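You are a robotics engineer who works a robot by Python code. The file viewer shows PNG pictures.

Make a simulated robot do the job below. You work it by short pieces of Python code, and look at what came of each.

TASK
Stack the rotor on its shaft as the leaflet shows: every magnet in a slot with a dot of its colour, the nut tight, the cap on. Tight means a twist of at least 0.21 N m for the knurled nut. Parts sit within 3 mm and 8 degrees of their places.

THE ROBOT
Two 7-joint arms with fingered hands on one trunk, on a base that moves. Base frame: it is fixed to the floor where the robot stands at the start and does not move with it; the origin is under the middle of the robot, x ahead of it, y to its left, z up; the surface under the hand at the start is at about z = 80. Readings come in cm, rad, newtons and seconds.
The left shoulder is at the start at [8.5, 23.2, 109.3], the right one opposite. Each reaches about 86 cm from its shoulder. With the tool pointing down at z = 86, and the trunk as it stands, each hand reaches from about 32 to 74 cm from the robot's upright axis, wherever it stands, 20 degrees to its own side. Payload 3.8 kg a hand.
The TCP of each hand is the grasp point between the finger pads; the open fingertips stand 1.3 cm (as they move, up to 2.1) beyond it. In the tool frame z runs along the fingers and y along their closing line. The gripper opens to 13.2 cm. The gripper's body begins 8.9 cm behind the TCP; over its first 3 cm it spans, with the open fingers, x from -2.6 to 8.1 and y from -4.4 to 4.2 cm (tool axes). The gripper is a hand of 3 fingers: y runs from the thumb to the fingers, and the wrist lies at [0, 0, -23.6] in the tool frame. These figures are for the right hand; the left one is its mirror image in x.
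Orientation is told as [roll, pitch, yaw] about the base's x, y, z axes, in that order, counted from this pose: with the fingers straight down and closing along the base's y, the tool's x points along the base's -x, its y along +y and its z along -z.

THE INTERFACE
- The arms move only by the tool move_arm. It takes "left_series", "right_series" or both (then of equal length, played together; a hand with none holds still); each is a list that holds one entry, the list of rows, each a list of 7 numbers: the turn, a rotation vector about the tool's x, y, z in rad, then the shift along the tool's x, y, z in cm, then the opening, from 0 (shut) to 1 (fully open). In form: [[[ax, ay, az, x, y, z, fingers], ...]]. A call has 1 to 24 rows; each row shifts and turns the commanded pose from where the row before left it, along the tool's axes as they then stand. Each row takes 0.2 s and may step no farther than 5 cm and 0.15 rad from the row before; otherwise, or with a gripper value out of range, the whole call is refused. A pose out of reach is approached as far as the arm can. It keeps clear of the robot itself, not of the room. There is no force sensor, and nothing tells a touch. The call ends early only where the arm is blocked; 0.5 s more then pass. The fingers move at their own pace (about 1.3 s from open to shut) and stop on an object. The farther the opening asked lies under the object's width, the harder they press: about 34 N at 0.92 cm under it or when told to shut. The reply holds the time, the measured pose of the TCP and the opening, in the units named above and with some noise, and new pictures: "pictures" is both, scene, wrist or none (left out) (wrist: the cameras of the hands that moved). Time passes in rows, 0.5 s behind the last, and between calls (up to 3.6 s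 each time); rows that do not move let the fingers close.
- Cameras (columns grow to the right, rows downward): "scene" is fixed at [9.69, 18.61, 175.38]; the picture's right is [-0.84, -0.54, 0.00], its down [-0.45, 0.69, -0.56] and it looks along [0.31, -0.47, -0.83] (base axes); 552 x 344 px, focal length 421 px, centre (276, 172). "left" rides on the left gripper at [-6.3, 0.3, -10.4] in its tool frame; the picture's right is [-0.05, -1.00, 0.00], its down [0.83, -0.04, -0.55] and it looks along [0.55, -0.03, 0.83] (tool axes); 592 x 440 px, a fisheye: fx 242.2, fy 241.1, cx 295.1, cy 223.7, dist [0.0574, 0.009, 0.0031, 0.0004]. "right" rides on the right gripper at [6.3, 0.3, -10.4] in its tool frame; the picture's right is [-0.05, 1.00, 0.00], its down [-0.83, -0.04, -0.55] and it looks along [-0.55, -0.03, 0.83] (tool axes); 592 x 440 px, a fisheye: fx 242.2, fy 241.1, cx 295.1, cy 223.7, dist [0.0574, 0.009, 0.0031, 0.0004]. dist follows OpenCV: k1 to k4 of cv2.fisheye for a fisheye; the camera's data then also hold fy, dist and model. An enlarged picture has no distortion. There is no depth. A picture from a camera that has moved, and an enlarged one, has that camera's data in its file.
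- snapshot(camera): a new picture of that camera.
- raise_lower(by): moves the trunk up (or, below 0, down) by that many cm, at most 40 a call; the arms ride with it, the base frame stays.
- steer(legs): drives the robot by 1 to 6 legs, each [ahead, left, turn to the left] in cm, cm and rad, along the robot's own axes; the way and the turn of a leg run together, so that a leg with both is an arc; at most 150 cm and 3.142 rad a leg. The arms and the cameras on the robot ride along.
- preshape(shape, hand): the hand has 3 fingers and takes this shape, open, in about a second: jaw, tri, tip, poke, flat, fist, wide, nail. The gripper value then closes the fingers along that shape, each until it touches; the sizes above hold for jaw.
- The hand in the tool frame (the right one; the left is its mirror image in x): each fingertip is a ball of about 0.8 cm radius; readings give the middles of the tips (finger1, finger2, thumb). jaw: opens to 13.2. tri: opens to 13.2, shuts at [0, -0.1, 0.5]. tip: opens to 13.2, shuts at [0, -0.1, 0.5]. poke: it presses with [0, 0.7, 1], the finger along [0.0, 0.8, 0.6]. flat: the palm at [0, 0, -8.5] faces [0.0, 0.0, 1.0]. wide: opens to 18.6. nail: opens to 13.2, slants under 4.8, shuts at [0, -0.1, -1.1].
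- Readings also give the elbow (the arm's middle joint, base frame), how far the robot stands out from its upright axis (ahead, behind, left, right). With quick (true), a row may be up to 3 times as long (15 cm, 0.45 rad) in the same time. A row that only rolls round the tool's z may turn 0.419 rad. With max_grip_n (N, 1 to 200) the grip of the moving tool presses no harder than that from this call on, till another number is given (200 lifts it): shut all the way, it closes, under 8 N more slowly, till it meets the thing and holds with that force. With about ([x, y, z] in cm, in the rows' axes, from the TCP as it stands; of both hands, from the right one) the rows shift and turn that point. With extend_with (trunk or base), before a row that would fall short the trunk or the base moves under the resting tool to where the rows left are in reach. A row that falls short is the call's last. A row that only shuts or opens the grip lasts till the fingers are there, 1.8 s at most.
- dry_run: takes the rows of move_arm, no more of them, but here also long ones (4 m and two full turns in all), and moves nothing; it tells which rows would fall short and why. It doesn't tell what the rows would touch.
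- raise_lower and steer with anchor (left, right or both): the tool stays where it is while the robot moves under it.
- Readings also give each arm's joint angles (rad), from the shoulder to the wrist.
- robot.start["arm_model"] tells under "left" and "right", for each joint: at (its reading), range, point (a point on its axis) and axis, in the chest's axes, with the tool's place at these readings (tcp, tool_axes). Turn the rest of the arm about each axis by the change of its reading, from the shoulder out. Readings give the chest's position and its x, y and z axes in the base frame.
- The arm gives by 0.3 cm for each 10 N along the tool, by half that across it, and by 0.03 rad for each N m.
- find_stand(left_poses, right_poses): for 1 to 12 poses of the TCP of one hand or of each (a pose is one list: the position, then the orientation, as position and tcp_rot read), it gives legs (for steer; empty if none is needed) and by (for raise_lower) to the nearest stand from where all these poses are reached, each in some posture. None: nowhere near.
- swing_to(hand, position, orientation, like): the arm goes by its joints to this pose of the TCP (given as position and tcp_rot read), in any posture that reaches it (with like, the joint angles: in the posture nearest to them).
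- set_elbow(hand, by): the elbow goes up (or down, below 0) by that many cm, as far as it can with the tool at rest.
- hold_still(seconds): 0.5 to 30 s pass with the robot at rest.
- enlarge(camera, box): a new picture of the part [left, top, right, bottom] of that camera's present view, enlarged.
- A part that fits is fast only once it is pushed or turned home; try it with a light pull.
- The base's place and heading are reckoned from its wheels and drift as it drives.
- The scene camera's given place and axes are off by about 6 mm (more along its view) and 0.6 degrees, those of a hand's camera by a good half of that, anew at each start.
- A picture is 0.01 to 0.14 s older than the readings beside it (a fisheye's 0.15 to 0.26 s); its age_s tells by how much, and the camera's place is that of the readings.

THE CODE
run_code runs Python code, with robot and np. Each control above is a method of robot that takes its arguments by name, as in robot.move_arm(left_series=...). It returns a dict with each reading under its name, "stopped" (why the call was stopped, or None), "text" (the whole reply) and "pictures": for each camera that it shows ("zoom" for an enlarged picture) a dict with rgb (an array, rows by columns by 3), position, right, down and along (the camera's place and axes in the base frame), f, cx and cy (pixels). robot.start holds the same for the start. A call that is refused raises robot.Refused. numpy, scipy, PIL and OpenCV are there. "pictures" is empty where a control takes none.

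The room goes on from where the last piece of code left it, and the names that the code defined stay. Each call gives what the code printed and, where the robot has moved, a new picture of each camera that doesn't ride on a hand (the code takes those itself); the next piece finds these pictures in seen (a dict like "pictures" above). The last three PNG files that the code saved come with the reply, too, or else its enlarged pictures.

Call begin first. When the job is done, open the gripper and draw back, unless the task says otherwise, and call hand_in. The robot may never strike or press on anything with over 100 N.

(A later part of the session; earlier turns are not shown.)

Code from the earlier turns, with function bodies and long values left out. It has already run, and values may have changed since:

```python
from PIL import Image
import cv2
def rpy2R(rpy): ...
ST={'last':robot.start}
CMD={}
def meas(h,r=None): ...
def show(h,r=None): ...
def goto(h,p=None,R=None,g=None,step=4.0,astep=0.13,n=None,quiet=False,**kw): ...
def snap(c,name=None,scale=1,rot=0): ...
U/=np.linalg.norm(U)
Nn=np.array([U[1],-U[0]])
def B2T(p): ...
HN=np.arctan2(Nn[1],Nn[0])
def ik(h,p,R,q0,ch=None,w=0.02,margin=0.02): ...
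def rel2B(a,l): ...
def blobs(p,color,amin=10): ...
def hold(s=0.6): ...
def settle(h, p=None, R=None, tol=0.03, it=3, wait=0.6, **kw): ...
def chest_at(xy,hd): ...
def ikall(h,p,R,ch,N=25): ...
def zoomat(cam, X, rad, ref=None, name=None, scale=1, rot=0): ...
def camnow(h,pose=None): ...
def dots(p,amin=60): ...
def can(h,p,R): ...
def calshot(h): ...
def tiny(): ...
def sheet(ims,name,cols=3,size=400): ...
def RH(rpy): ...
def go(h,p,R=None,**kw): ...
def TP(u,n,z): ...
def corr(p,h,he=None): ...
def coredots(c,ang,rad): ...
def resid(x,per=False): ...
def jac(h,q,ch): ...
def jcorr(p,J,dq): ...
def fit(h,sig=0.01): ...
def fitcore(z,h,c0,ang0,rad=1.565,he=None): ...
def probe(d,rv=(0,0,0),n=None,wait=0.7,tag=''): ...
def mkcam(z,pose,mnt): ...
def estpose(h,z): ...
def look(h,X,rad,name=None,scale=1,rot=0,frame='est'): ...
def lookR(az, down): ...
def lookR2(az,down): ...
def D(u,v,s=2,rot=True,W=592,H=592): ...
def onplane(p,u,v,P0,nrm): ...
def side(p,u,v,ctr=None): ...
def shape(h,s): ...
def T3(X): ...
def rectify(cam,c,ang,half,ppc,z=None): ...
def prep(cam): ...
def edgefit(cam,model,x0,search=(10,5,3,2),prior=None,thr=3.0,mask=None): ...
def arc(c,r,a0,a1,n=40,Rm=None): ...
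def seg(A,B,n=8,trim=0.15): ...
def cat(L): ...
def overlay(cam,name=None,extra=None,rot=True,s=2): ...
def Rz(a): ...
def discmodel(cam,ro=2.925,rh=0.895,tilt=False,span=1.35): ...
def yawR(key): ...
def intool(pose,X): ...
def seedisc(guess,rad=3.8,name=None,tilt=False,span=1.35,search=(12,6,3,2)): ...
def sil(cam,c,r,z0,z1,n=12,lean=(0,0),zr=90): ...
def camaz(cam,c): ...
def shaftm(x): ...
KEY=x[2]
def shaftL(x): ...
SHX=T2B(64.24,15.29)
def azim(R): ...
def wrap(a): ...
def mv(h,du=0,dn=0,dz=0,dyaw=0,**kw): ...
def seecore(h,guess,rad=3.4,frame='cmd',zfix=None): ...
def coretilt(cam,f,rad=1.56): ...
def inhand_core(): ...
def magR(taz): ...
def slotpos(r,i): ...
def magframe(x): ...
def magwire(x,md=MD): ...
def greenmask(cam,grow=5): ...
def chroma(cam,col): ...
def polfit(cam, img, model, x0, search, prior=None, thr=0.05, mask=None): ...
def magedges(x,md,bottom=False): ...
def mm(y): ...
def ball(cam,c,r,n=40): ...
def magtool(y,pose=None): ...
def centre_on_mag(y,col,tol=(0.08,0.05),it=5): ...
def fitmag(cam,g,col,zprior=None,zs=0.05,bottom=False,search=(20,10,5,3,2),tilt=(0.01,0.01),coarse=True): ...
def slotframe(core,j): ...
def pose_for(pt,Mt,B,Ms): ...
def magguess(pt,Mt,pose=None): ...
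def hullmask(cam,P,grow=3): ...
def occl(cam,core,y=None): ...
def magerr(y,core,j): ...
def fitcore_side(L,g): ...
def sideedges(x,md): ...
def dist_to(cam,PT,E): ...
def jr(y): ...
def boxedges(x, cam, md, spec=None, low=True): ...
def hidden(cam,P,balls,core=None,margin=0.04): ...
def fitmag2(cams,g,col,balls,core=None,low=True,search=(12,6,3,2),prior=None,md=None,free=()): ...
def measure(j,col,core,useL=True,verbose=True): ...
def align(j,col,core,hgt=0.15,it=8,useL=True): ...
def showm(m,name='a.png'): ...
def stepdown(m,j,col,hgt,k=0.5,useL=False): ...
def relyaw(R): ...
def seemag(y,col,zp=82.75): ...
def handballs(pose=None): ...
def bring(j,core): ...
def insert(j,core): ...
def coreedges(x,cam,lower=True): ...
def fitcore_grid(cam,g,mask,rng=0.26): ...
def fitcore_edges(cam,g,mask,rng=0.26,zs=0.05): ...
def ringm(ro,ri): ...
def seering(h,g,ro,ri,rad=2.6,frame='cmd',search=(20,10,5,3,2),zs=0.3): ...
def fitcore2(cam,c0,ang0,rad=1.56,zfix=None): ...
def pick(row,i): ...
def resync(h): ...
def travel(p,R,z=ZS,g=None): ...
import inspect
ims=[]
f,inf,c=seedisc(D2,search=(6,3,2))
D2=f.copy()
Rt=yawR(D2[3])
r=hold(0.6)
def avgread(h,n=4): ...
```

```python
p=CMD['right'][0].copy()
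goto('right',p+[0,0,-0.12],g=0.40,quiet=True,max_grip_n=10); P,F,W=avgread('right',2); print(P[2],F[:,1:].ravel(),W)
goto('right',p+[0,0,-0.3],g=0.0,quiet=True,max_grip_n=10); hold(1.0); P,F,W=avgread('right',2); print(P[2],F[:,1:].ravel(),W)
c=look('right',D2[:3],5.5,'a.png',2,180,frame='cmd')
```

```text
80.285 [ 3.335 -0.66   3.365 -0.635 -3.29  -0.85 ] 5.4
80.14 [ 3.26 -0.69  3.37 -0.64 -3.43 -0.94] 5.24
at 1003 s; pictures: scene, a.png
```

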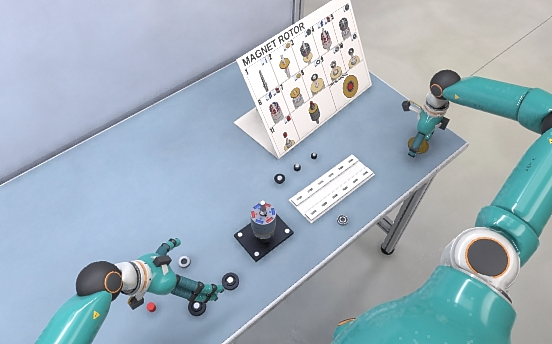

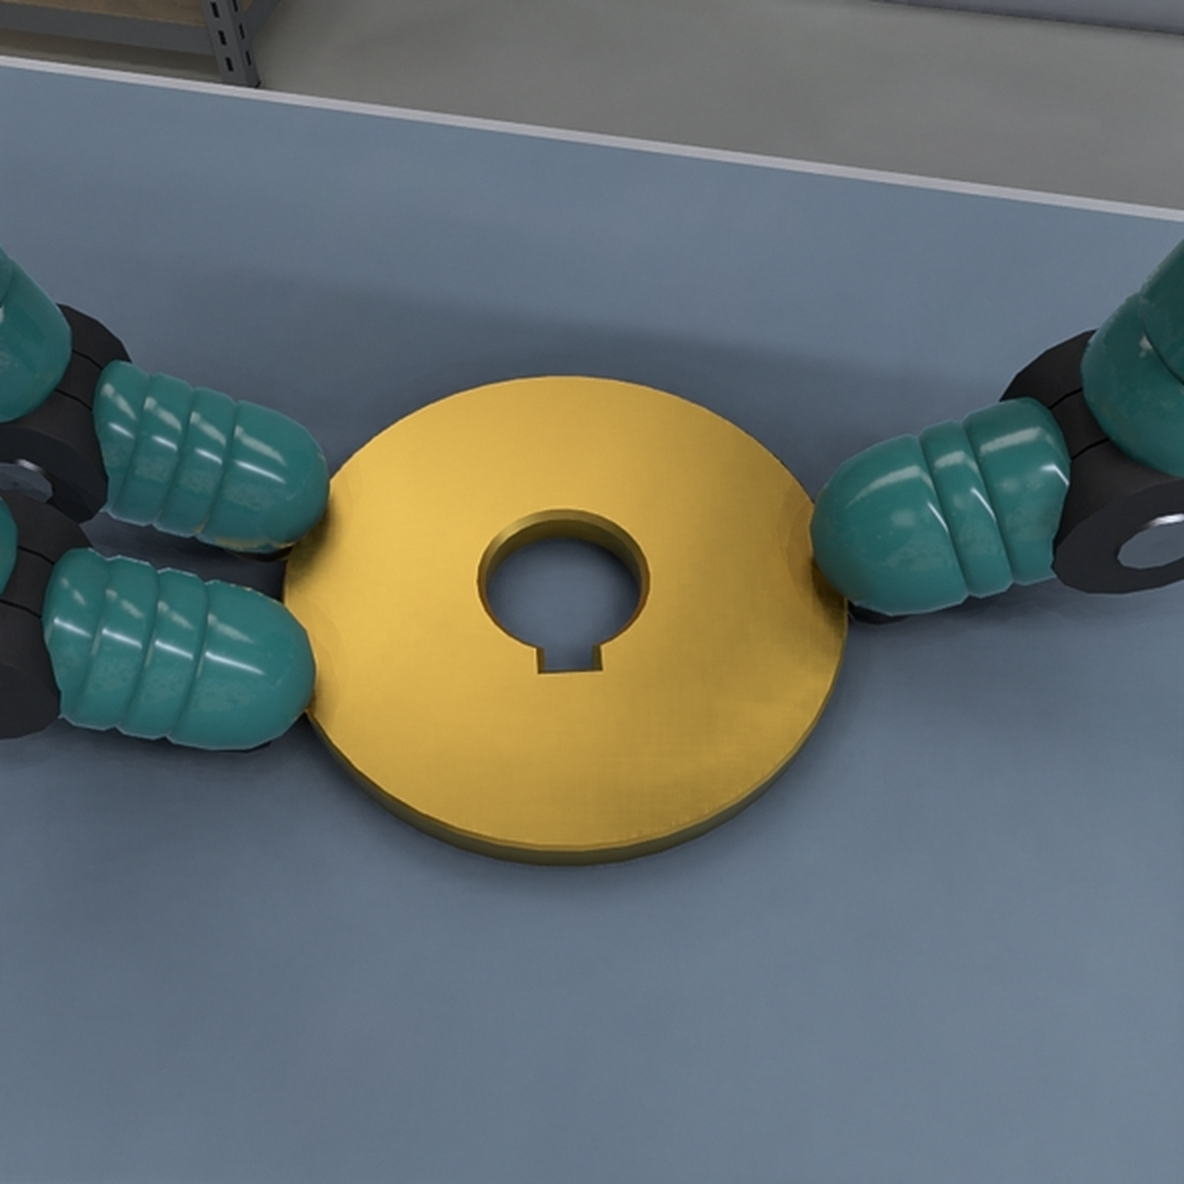

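```python
def discintool(g=None,name=None,tilt=True):
    p,R=CMD['right']
    if g is None: g=DT
    X=p+R@g[:3]; ka=azim(R)+g[3]
    f,inf,c=seedisc([*X,ka],name=name,search=(8,4,2),tilt=tilt,span=1.0)
    t=intool(CMD['right'],f[:3])
    return np.r_[t,wrap(f[3]-azim(R))],f,inf,c
DT=np.r_[0,0,-0.25,0]
t,f,inf,c=discintool(); print(t,f[4:],inf); DT=t
for dz in (0.3,0.3):
    mv('right',dz=dz); P,F,W=avgread('right',2); print(P[2],F[:,1:].ravel(),W)
    t,f,inf,c=discintool(name='a.png'); print(t,f[4:],inf)
```

```text
[ 0.03   0.078 -0.367 -0.016] [ 0.004 -0.008] {'med': 0.3, 'inl': 110, 'n': 122}
80.245 [ 3.17 -0.81  3.21 -0.79 -3.31 -0.96] 5.12
[ 0.058  0.104 -0.261 -0.012] [ 0.004 -0.011] {'med': 0.31, 'inl': 111, 'n': 122}
80.64500000000001 [ 3.24 -0.77  3.29 -0.81 -3.31 -0.96] 5.13
[ 0.057  0.135 -0.238 -0.   ] [ 0.006 -0.011] {'med': 0.38, 'inl': 114, 'n': 122}
at 1006 s; pictures: scene, a.png
```

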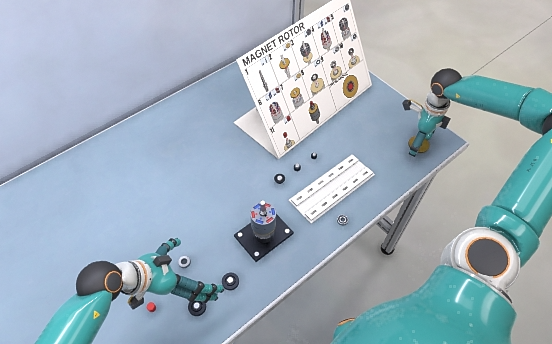

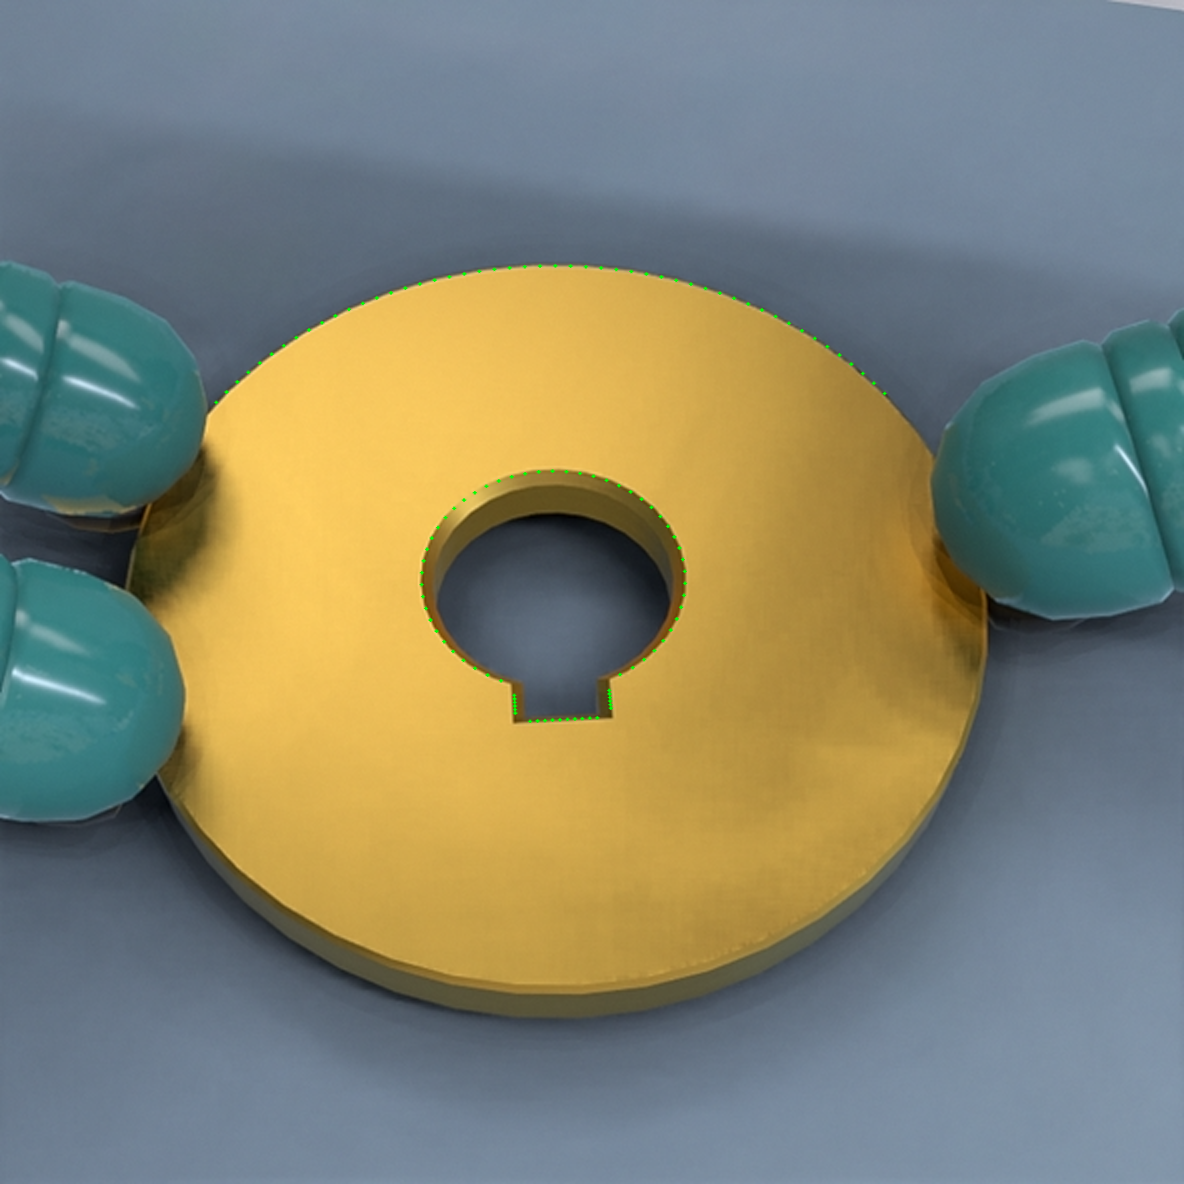

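```python
DT=t
mv('right',dz=0.3); hold(8)
t,f,inf,c=discintool(); print(t,f[4:],inf, ST['last']['right_width'])
mv('right',du=3,step=1.5); mv('right',du=-3,step=1.5); hold(8)
t,f,inf,c=discintool(name='a.png'); print(t,f[4:],inf, ST['last']['right_width'],ST['last']['right_fingertips'])
```

```text
[ 0.054  0.174 -0.232 -0.015] [ 0.016 -0.009] {'med': 0.31, 'inl': 110, 'n': 122} 5.17
[ 0.049  0.177 -0.217  0.005] [ 0.017 -0.007] {'med': 0.32, 'inl': 110, 'n': 122} 5.17 [[1.24, 3.24, -0.77], [-1.22, 3.29, -0.81], [0.04, -3.29, -1.04]]
at 1025 s; pictures: scene, a.png
```

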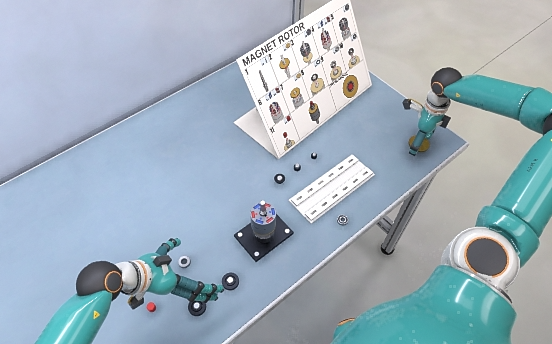

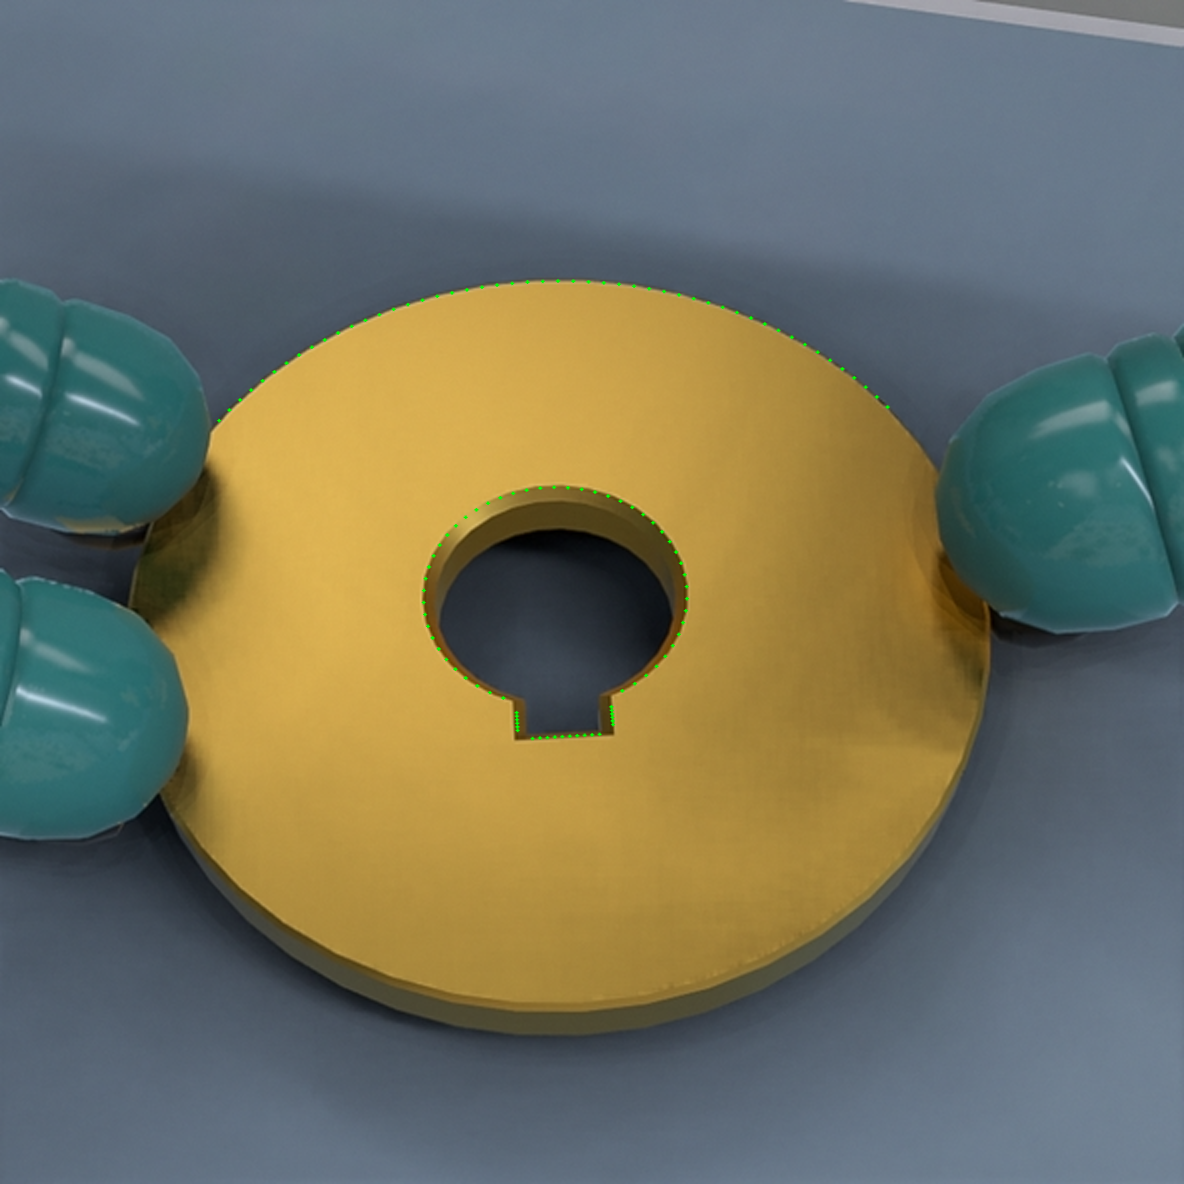

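```python
DT=t
R0=CMD['right'][1]; Rk=yawR(KEY); d=relyaw(Rk)-relyaw(R0); print(d)
mv('right',dz=0.5)
for k in (1,2): go('right',CMD['right'][0],Rz(d*k/2)@R0,quiet=True)
hold(0.8); t,f,inf,c=discintool(); print(t,f[4:],inf, ST['last']['right_width'])
for s in (1,-1,1,-1): mv('right',dz=1.2*s,step=2)
hold(0.8); t,f,inf,c=discintool(name='a.png'); print(t,f[4:],inf, ST['last']['right_width'],ST['last']['right_joint angles'])
```

```text
-0.32455081745903946
[ 0.065  0.18  -0.251  0.001] [ 0.014 -0.017] {'med': 0.3, 'inl': 111, 'n': 122} 5.17
[ 0.057  0.18  -0.232  0.004] [ 0.013 -0.014] {'med': 0.33, 'inl': 108, 'n': 122} 5.17 [2.016, 1.981, -1.951, 1.578, -1.286, 1.187, -1.581]
at 1031 s; pictures: scene, a.png
```

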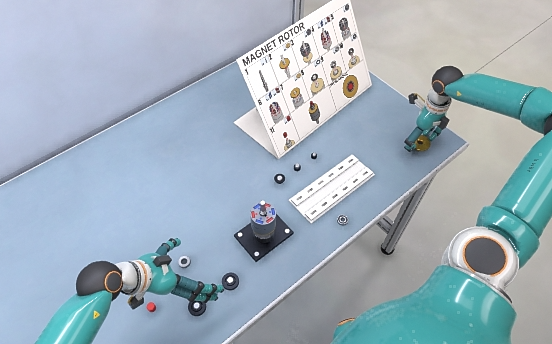

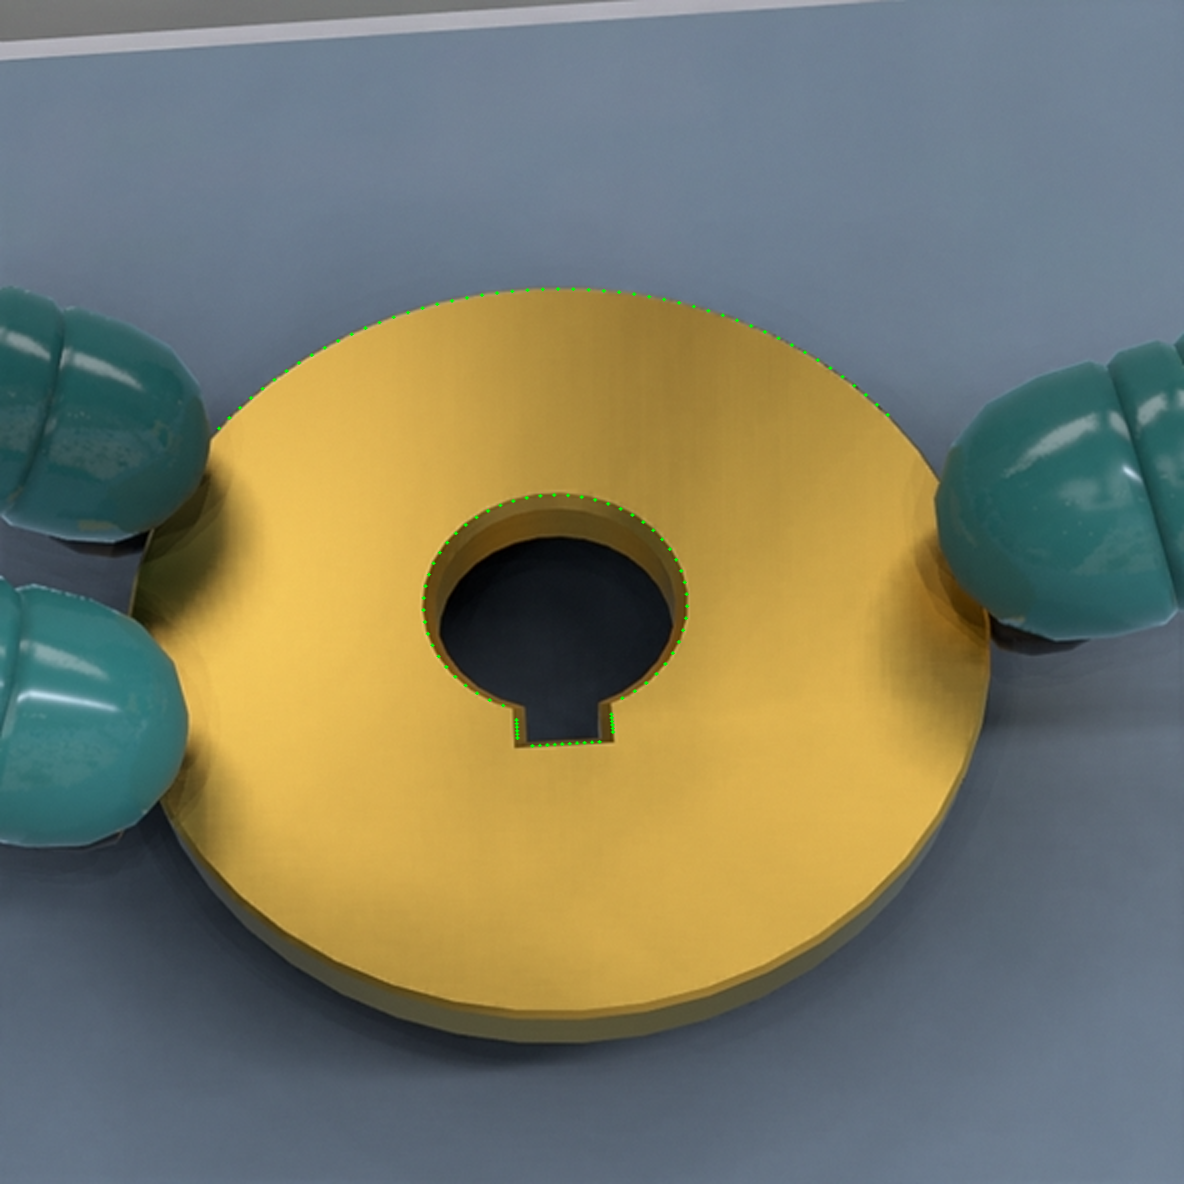

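```python
print(KEY,HN,azim(R0),relyaw(R0),azim(Rk),relyaw(Rk),azim(CMD['right'][1]),relyaw(CMD['right'][1]),ST['last']['right_tcp_rot'],SHX,B2T(SHX))
```

```text
2.8170418361307537 -0.3035338331364612 -0.04055432796140219 3.404572158764852 -0.3651051454204416 3.0800213413058124 -0.3651051454204416 3.0800213413058124 [0.003, -0.001, 2.776] [ 37.792 -20.567] [64.24 15.29]
at 1031 s; pictures: none, as the robot has not moved
```

```python
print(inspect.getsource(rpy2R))
R0=np.diag([-1.,1,-1])
import types
used=set()
def names(co):
    s=set(co.co_names)
    for k_ in co.co_consts:
        if isinstance(k_,types.CodeType): s|=names(k_)
    return s
for n_,f_ in list(globals().items()):
    if isinstance(f_,types.FunctionType) and f_.__globals__ is globals(): used|=names(f_.__code__)
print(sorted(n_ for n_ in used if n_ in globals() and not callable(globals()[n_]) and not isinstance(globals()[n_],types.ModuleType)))
print(azim(yawR(KEY)),relyaw(yawR(KEY)),azim(meas('right')[1]),azim(CMD['right'][1]))
```

```text
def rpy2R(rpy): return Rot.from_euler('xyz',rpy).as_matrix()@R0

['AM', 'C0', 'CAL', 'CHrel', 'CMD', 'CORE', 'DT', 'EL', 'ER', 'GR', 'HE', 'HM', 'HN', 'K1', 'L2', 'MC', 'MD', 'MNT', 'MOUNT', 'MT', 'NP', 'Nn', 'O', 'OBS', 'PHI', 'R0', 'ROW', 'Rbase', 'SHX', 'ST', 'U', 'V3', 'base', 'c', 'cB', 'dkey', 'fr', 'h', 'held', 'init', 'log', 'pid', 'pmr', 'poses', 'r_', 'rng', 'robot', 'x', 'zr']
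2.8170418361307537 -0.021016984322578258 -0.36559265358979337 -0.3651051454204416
at 1031 s; pictures: none, as the robot has not moved
```

```python
def turnto(rel,p=None,h='right',**kw):
    Ra=CMD[h][1]; d=rel-relyaw(Ra); n=max(1,int(np.ceil(abs(d)/1.6))); pa=CMD[h][0].copy(); p=pa if p is None else np.array(p,float)
    for k in range(1,n+1): go(h,pa+(p-pa)*k/n,Rz(d*k/n)@Ra,quiet=True,**kw)
turnto(relyaw(yawR(KEY)))
hold(0.8); t,f,inf,c=discintool(); print(t,f[4:],inf, ST['last']['right_width'])
assert abs(t[2]-DT[2])<0.12
go('right',TP(14,9,84),step=1.5,quiet=True)
go('right',TP(48,10,84),step=2,quiet=True); print(resync('right'))
t,f,inf,c=discintool(name='a.png'); print(t,f[4:],inf, ST['last']['right_width'],ST['last']['right_joint angles'])
```

```text
[-0.018  0.177 -0.15   0.065] [-0.015  0.016] {'med': 0.27, 'inl': 95, 'n': 122} 5.17
(array([ 0.03 ,  0.013, -0.06 ]), array([-0.007,  0.005,  0.002]))
[ 0.061  0.186 -0.234  0.07 ] [-0.02   0.022] {'med': 0.35, 'inl': 106, 'n': 122} 5.17 [1.963, 1.491, -1.501, 2.211, -1.477, 1.354, 2.742]
at 1043 s; pictures: scene, a.png
```

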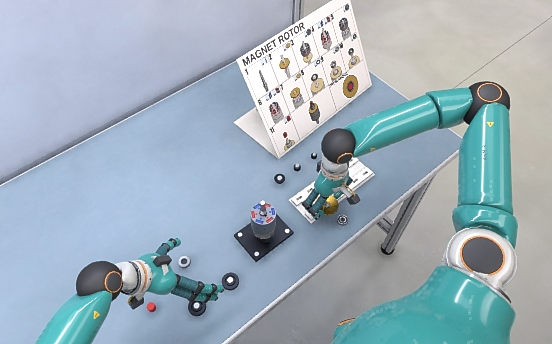

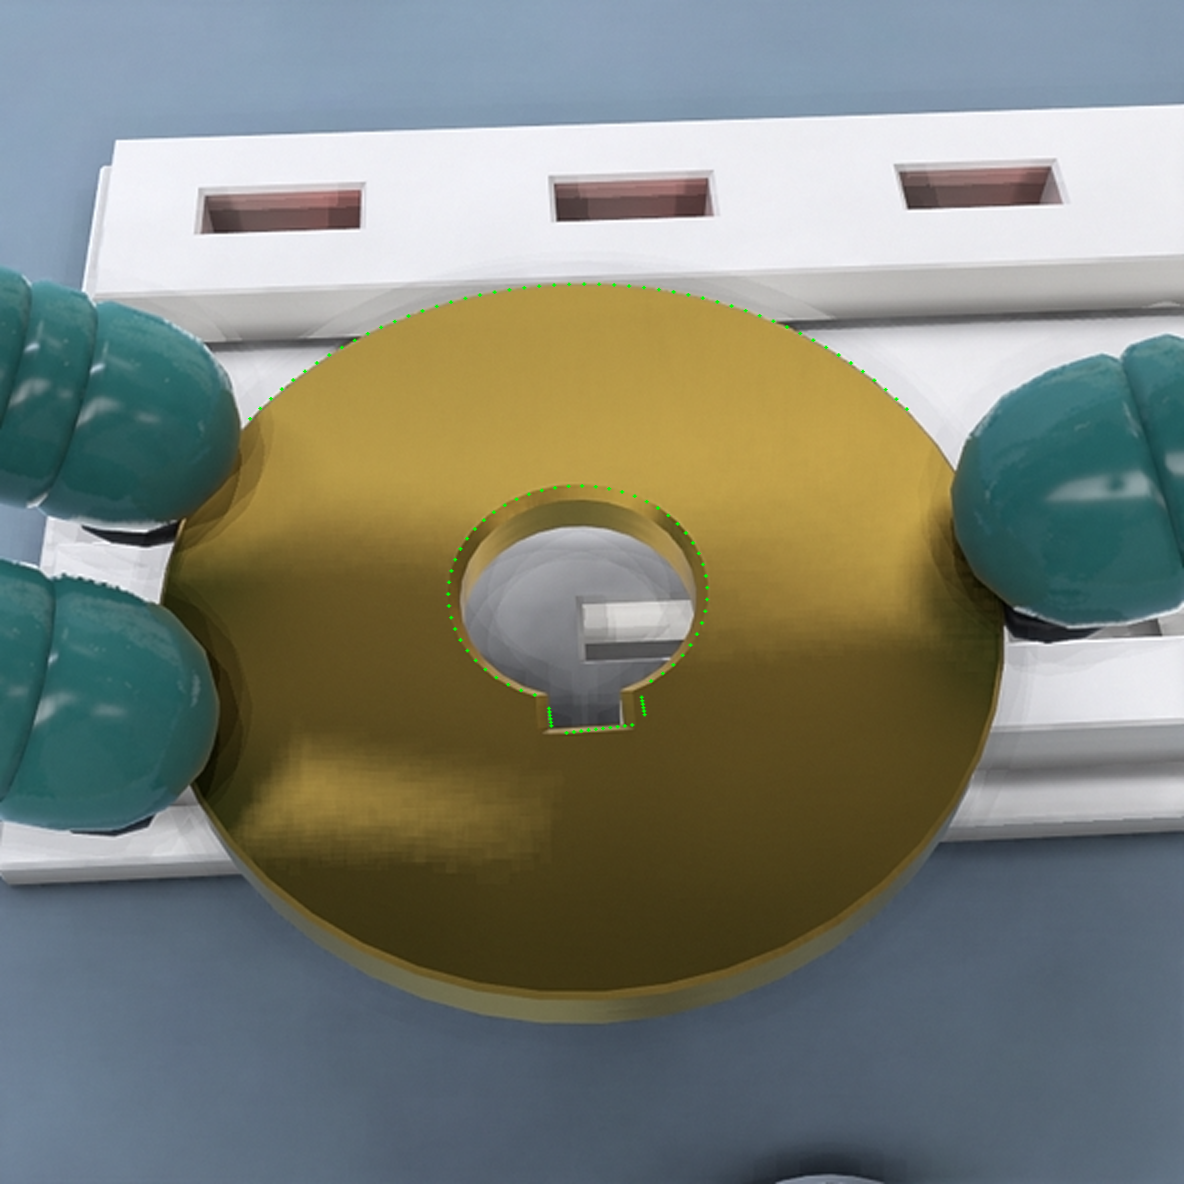

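```python
DT=np.r_[0.055,0.18,-0.23,0.0]
Rk=yawR(KEY)
def discpose(ctr,zbot,R): return np.r_[ctr,zbot+0.5]-R@DT[:3]
go('right',TP(50,12,98),step=1.5,quiet=True)
go('right',discpose(SHX,97.2,Rk),Rk,step=1.5,quiet=True); print(resync('right'))
go('right',discpose(SHX,96.4,Rk),Rk,step=1.0); hold(0.6)
t,f,inf,c=discintool(name='a.png'); print(t,f[4:],inf)
L=look('left',np.r_[SHX,95],4.5,'b.png',2,180)
```

```text
(array([-0.007, -0.255,  0.03 ]), array([-0.003, -0.003, -0.   ]))
right t 1048.9 pos [37.88, -20.68, 96.41] rot [-0.002, -0.002, -0.325] w 5.17 stop None
   err [ 0.093  0.075 -0.26 ] [-0.003 -0.001 -0.   ]
[-0.021  0.178 -0.153  0.055] [-0.014  0.018] {'med': 0.21, 'inl': 93, 'n': 122}
at 1050 s; pictures: scene, a.png, b.png
```

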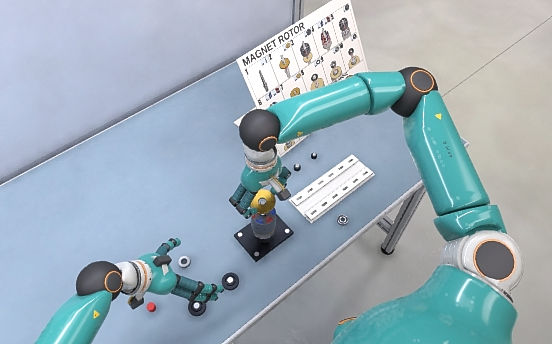

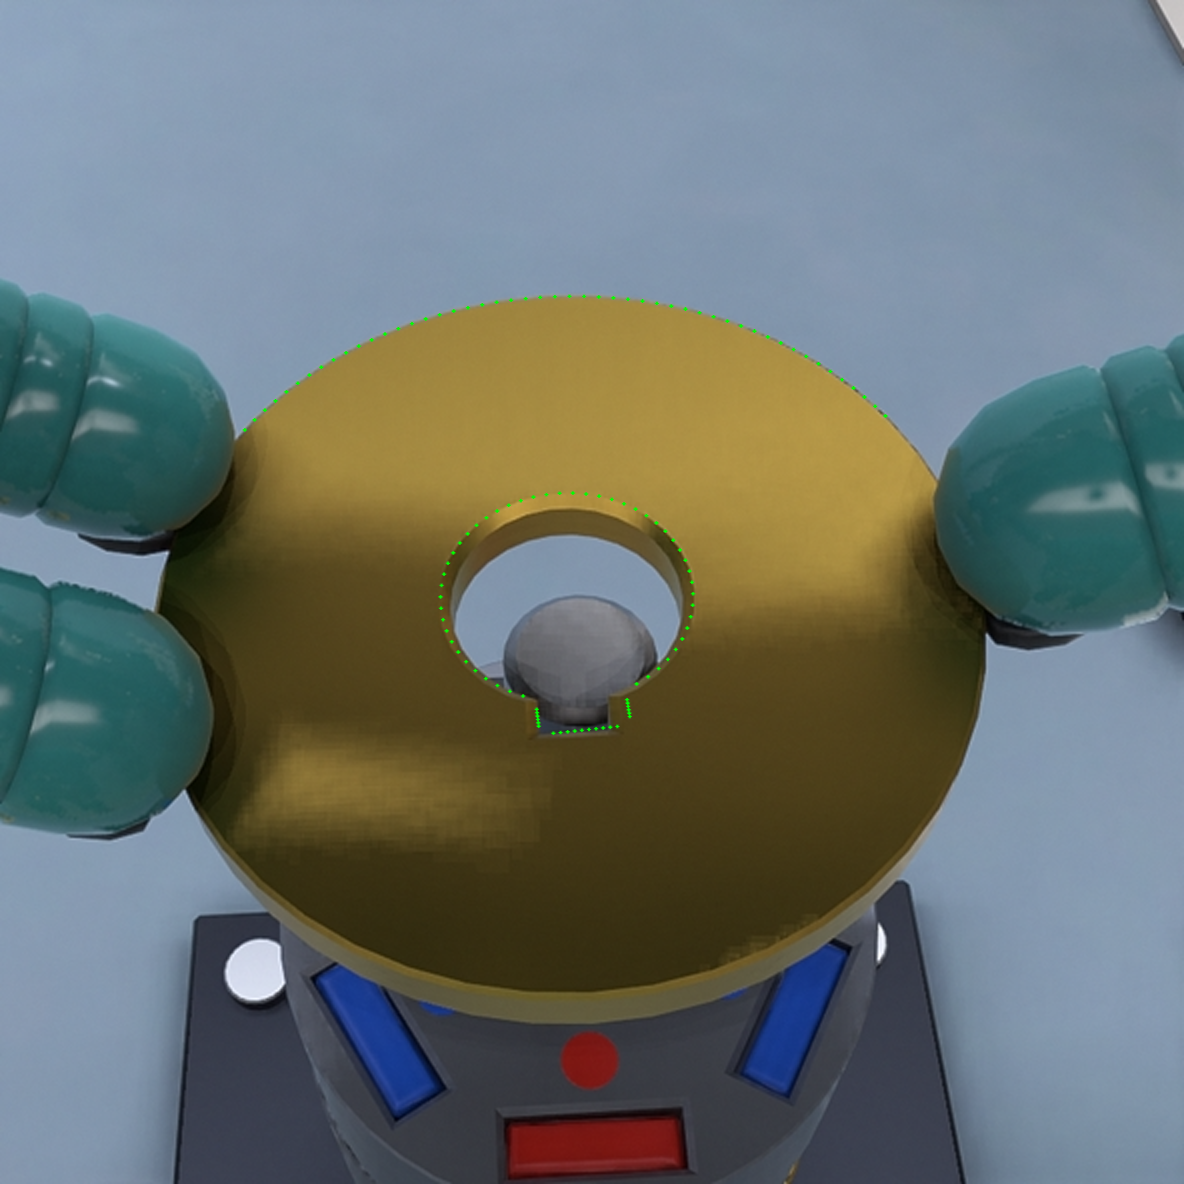

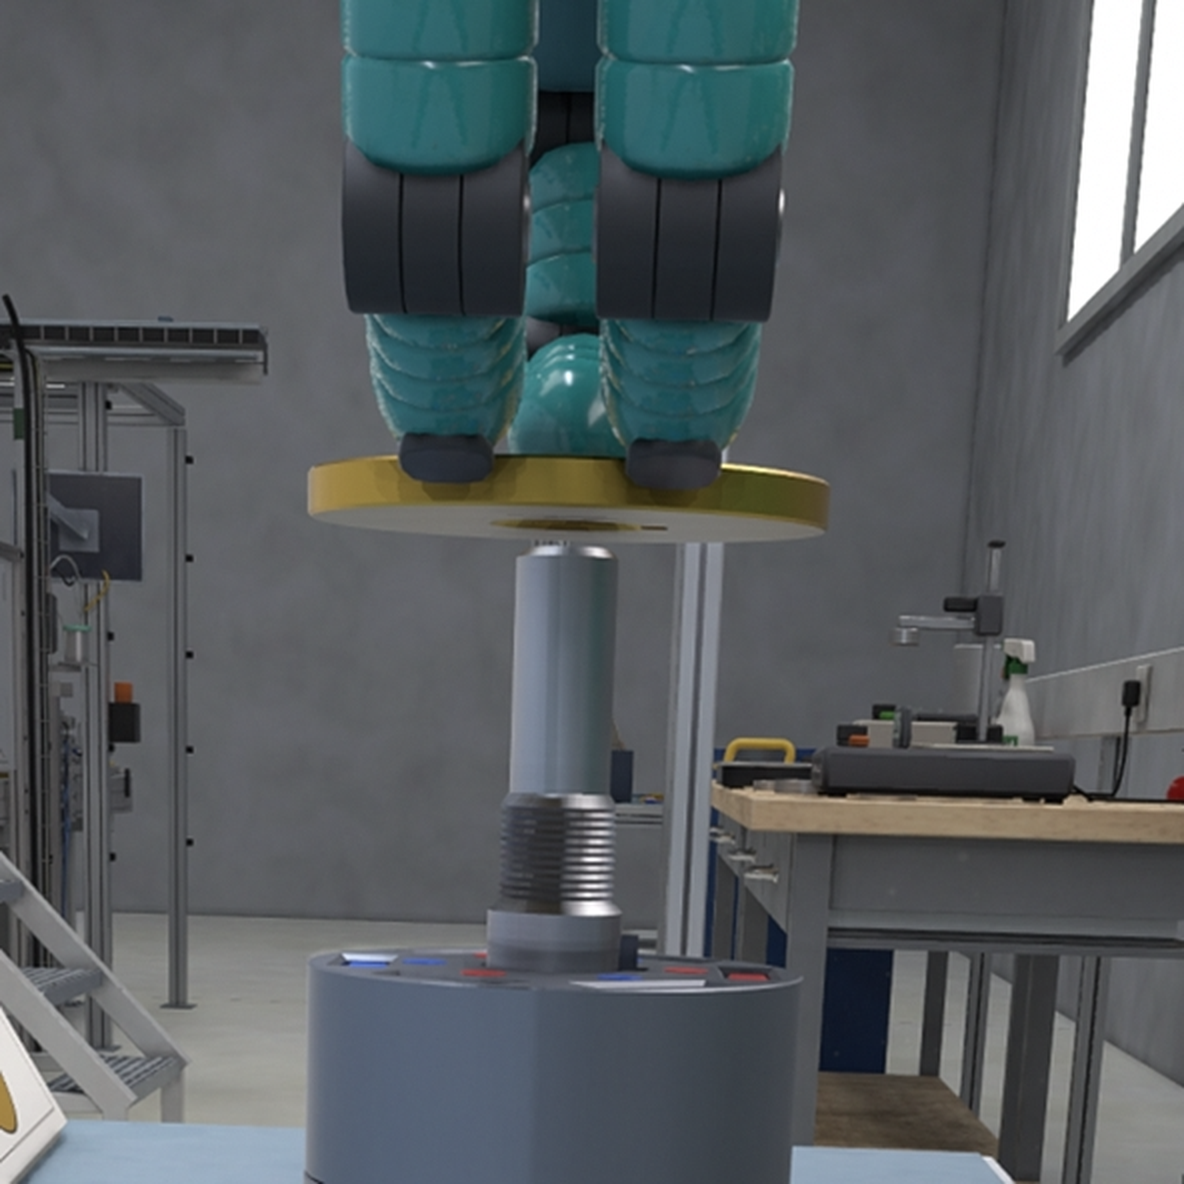

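```python
mv('right',du=-0.06); mv('right',dz=-3.0,step=0.4); hold(0.6); show('right')
def both(z,name='a.png',rr=2.4,rl=3.6):
    c=look('right',np.r_[SHX,z],rr,frame='cmd'); L=look('left',np.r_[SHX,z],rl)
    A=[cv2.resize(np.asarray(q['rgb']).astype(np.uint8)[::-1,::-1],None,fx=1.5,fy=1.5,interpolation=cv2.INTER_CUBIC) for q in (c,L)]
    Image.fromarray(np.hstack(A)).save(name); return c,L
c,L=both(93.2)
```

```text
right t 1052.6 pos [37.68, -20.87, 93.68] rot [-0.002, -0.004, -0.325] w 5.17 stop None
at 1053 s; pictures: scene, a.png
```

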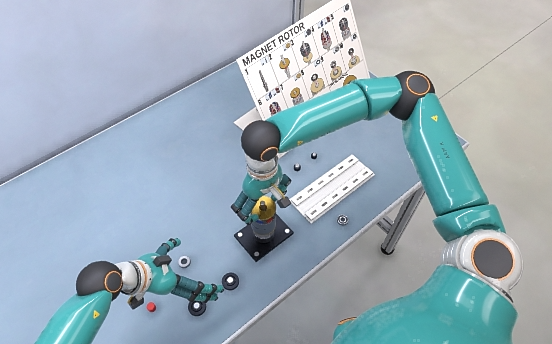

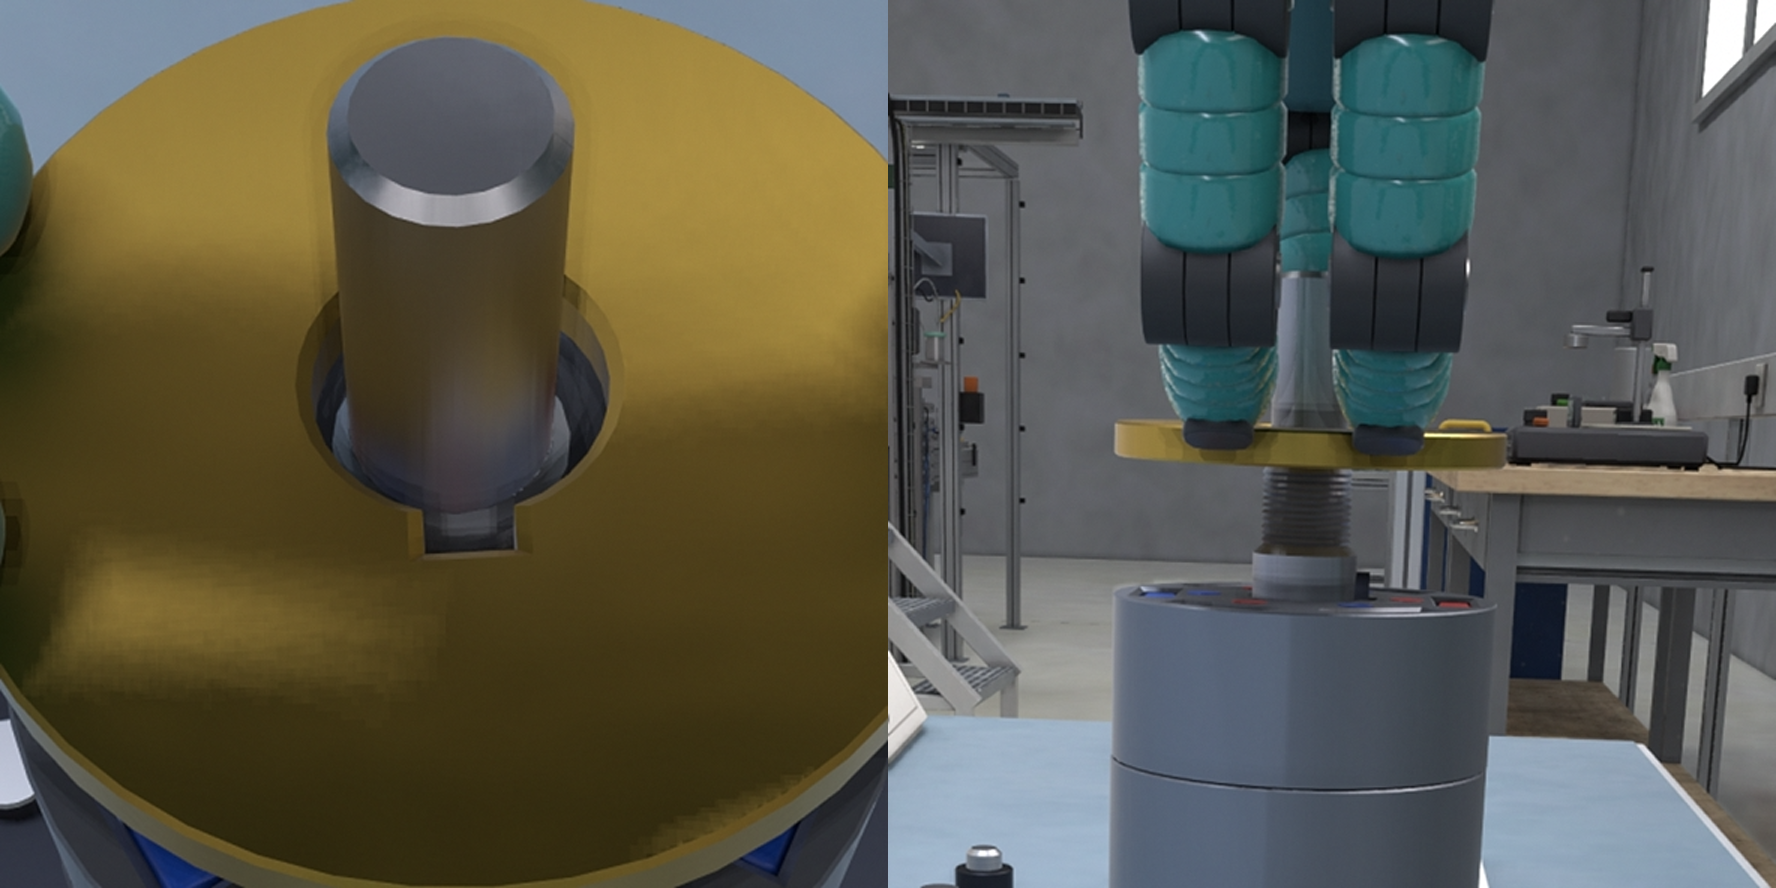

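```python
mv('right',du=0.04,dn=0.02,dz=-0.3); mv('right',dz=-1.0,step=0.25); hold(0.6); show('right')
c,L=both(92.2)
```

```text
right t 1054.9 pos [37.8, -20.72, 92.4] rot [-0.002, -0.004, -0.325] w 5.17 stop None
at 1055 s; pictures: scene, a.png
```

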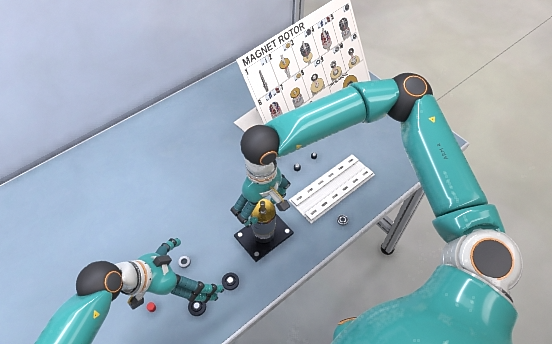

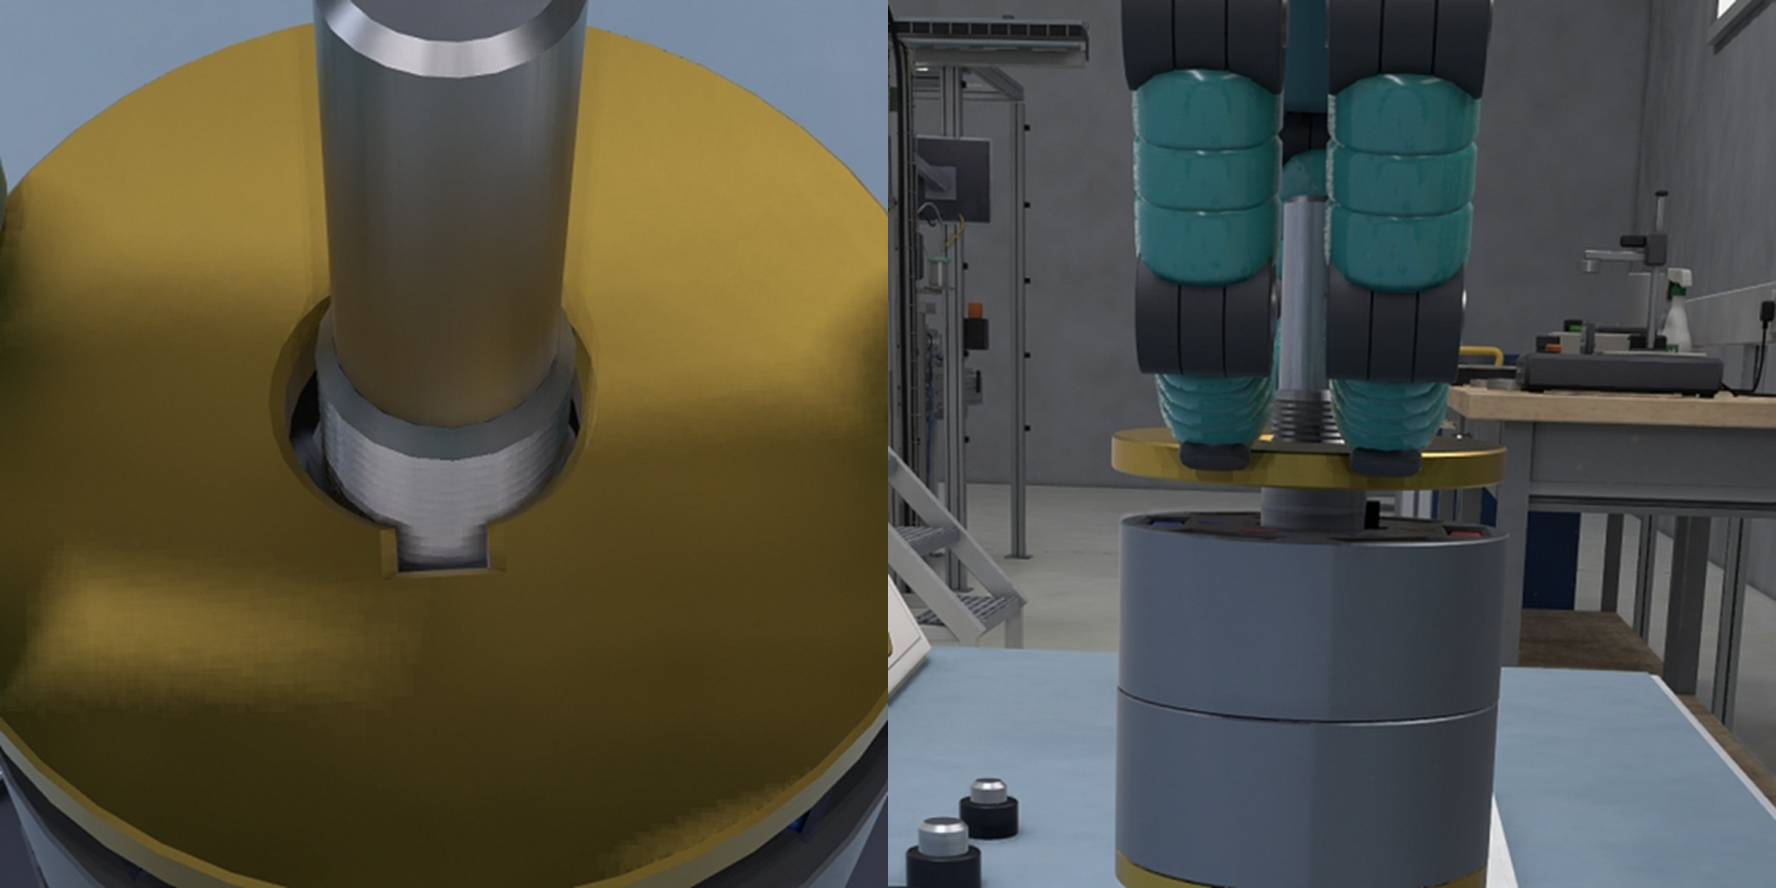

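```python
mv('right',du=-0.04,dn=-0.06,dz=-0.15); mv('right',dz=-0.4,step=0.14); hold(0.6); show('right')
c,L=both(91.8)
```

```text
right t 1057.0 pos [37.82, -20.78, 91.76] rot [-0.002, -0.004, -0.325] w 5.17 stop None
at 1057 s; pictures: scene, a.png
```

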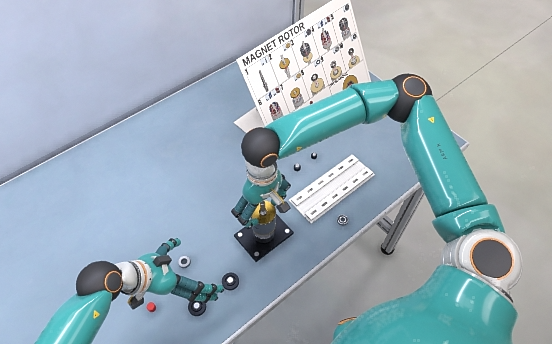

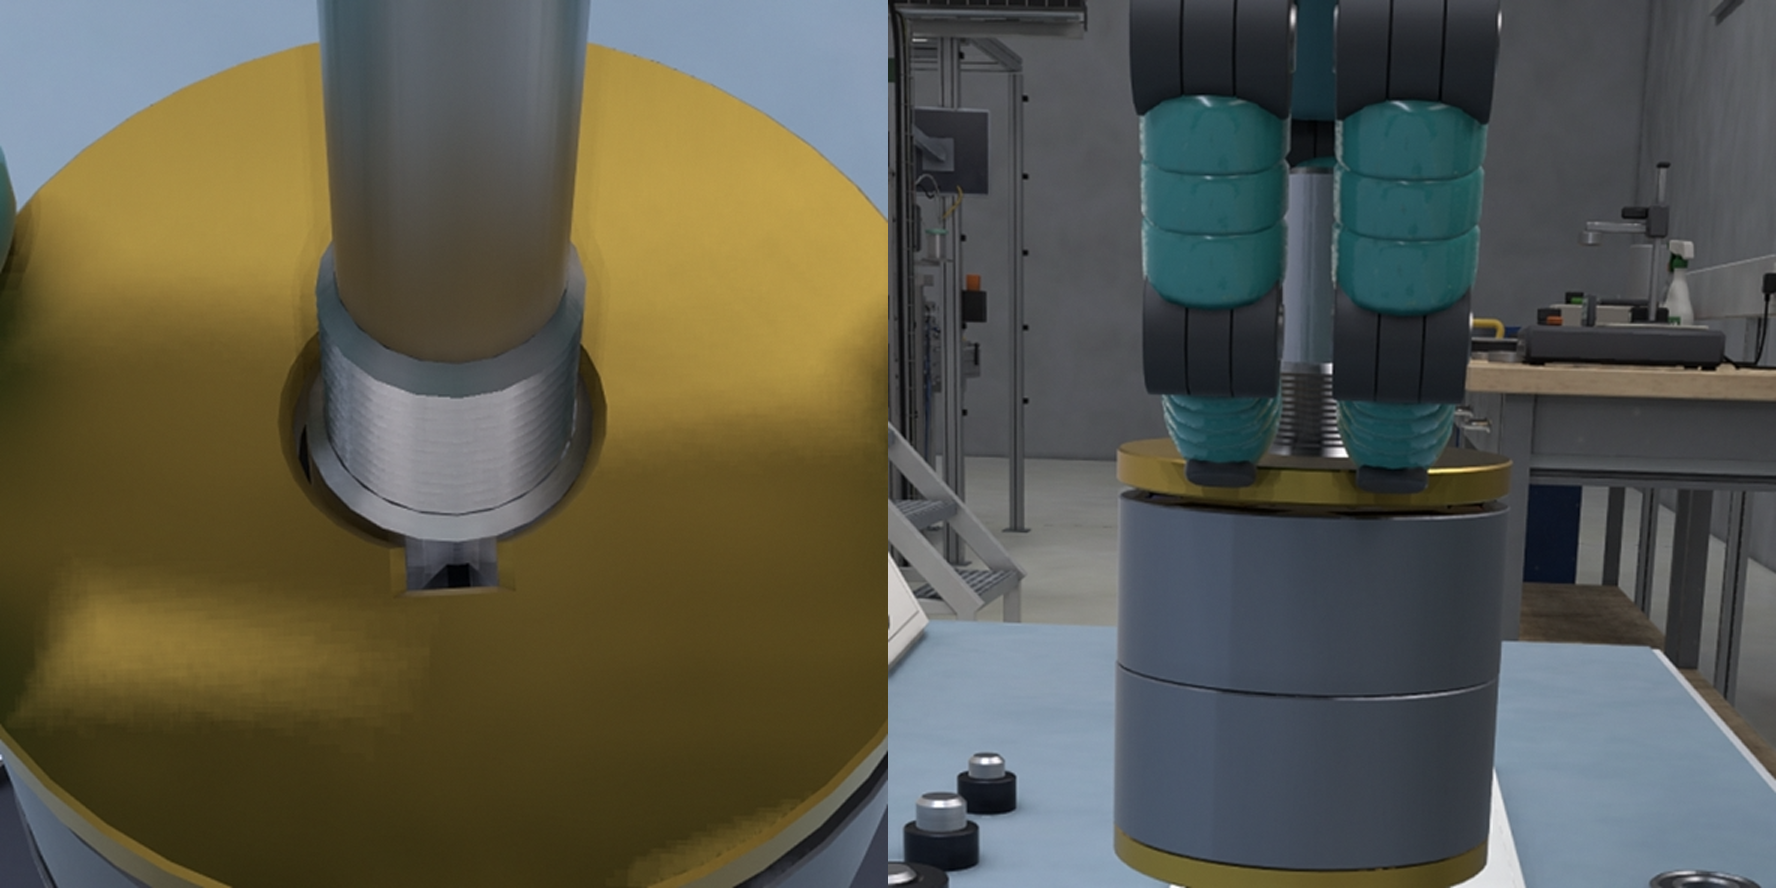

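```python
mv('right',du=-0.03,dz=-0.2,step=0.1); hold(0.5)
goto('right',g=0.48,quiet=True); goto('right',g=0.62,quiet=True); hold(0.5)
OFF_R=CMD['right'][0][:2]+(CMD['right'][1]@DT[:3])[:2]-SHX; print('cmd offset',OFF_R@U,OFF_R@Nn,CMD['right'][0][2])
mv('right',dz=7.5,step=1.5); hold(0.6)
c,L=both(91.8,rr=3.5,rl=3.4)
```

```text
cmd offset -0.08999999999999693 -0.039999999999998107 91.61999999999999
at 1063 s; pictures: scene, a.png
```

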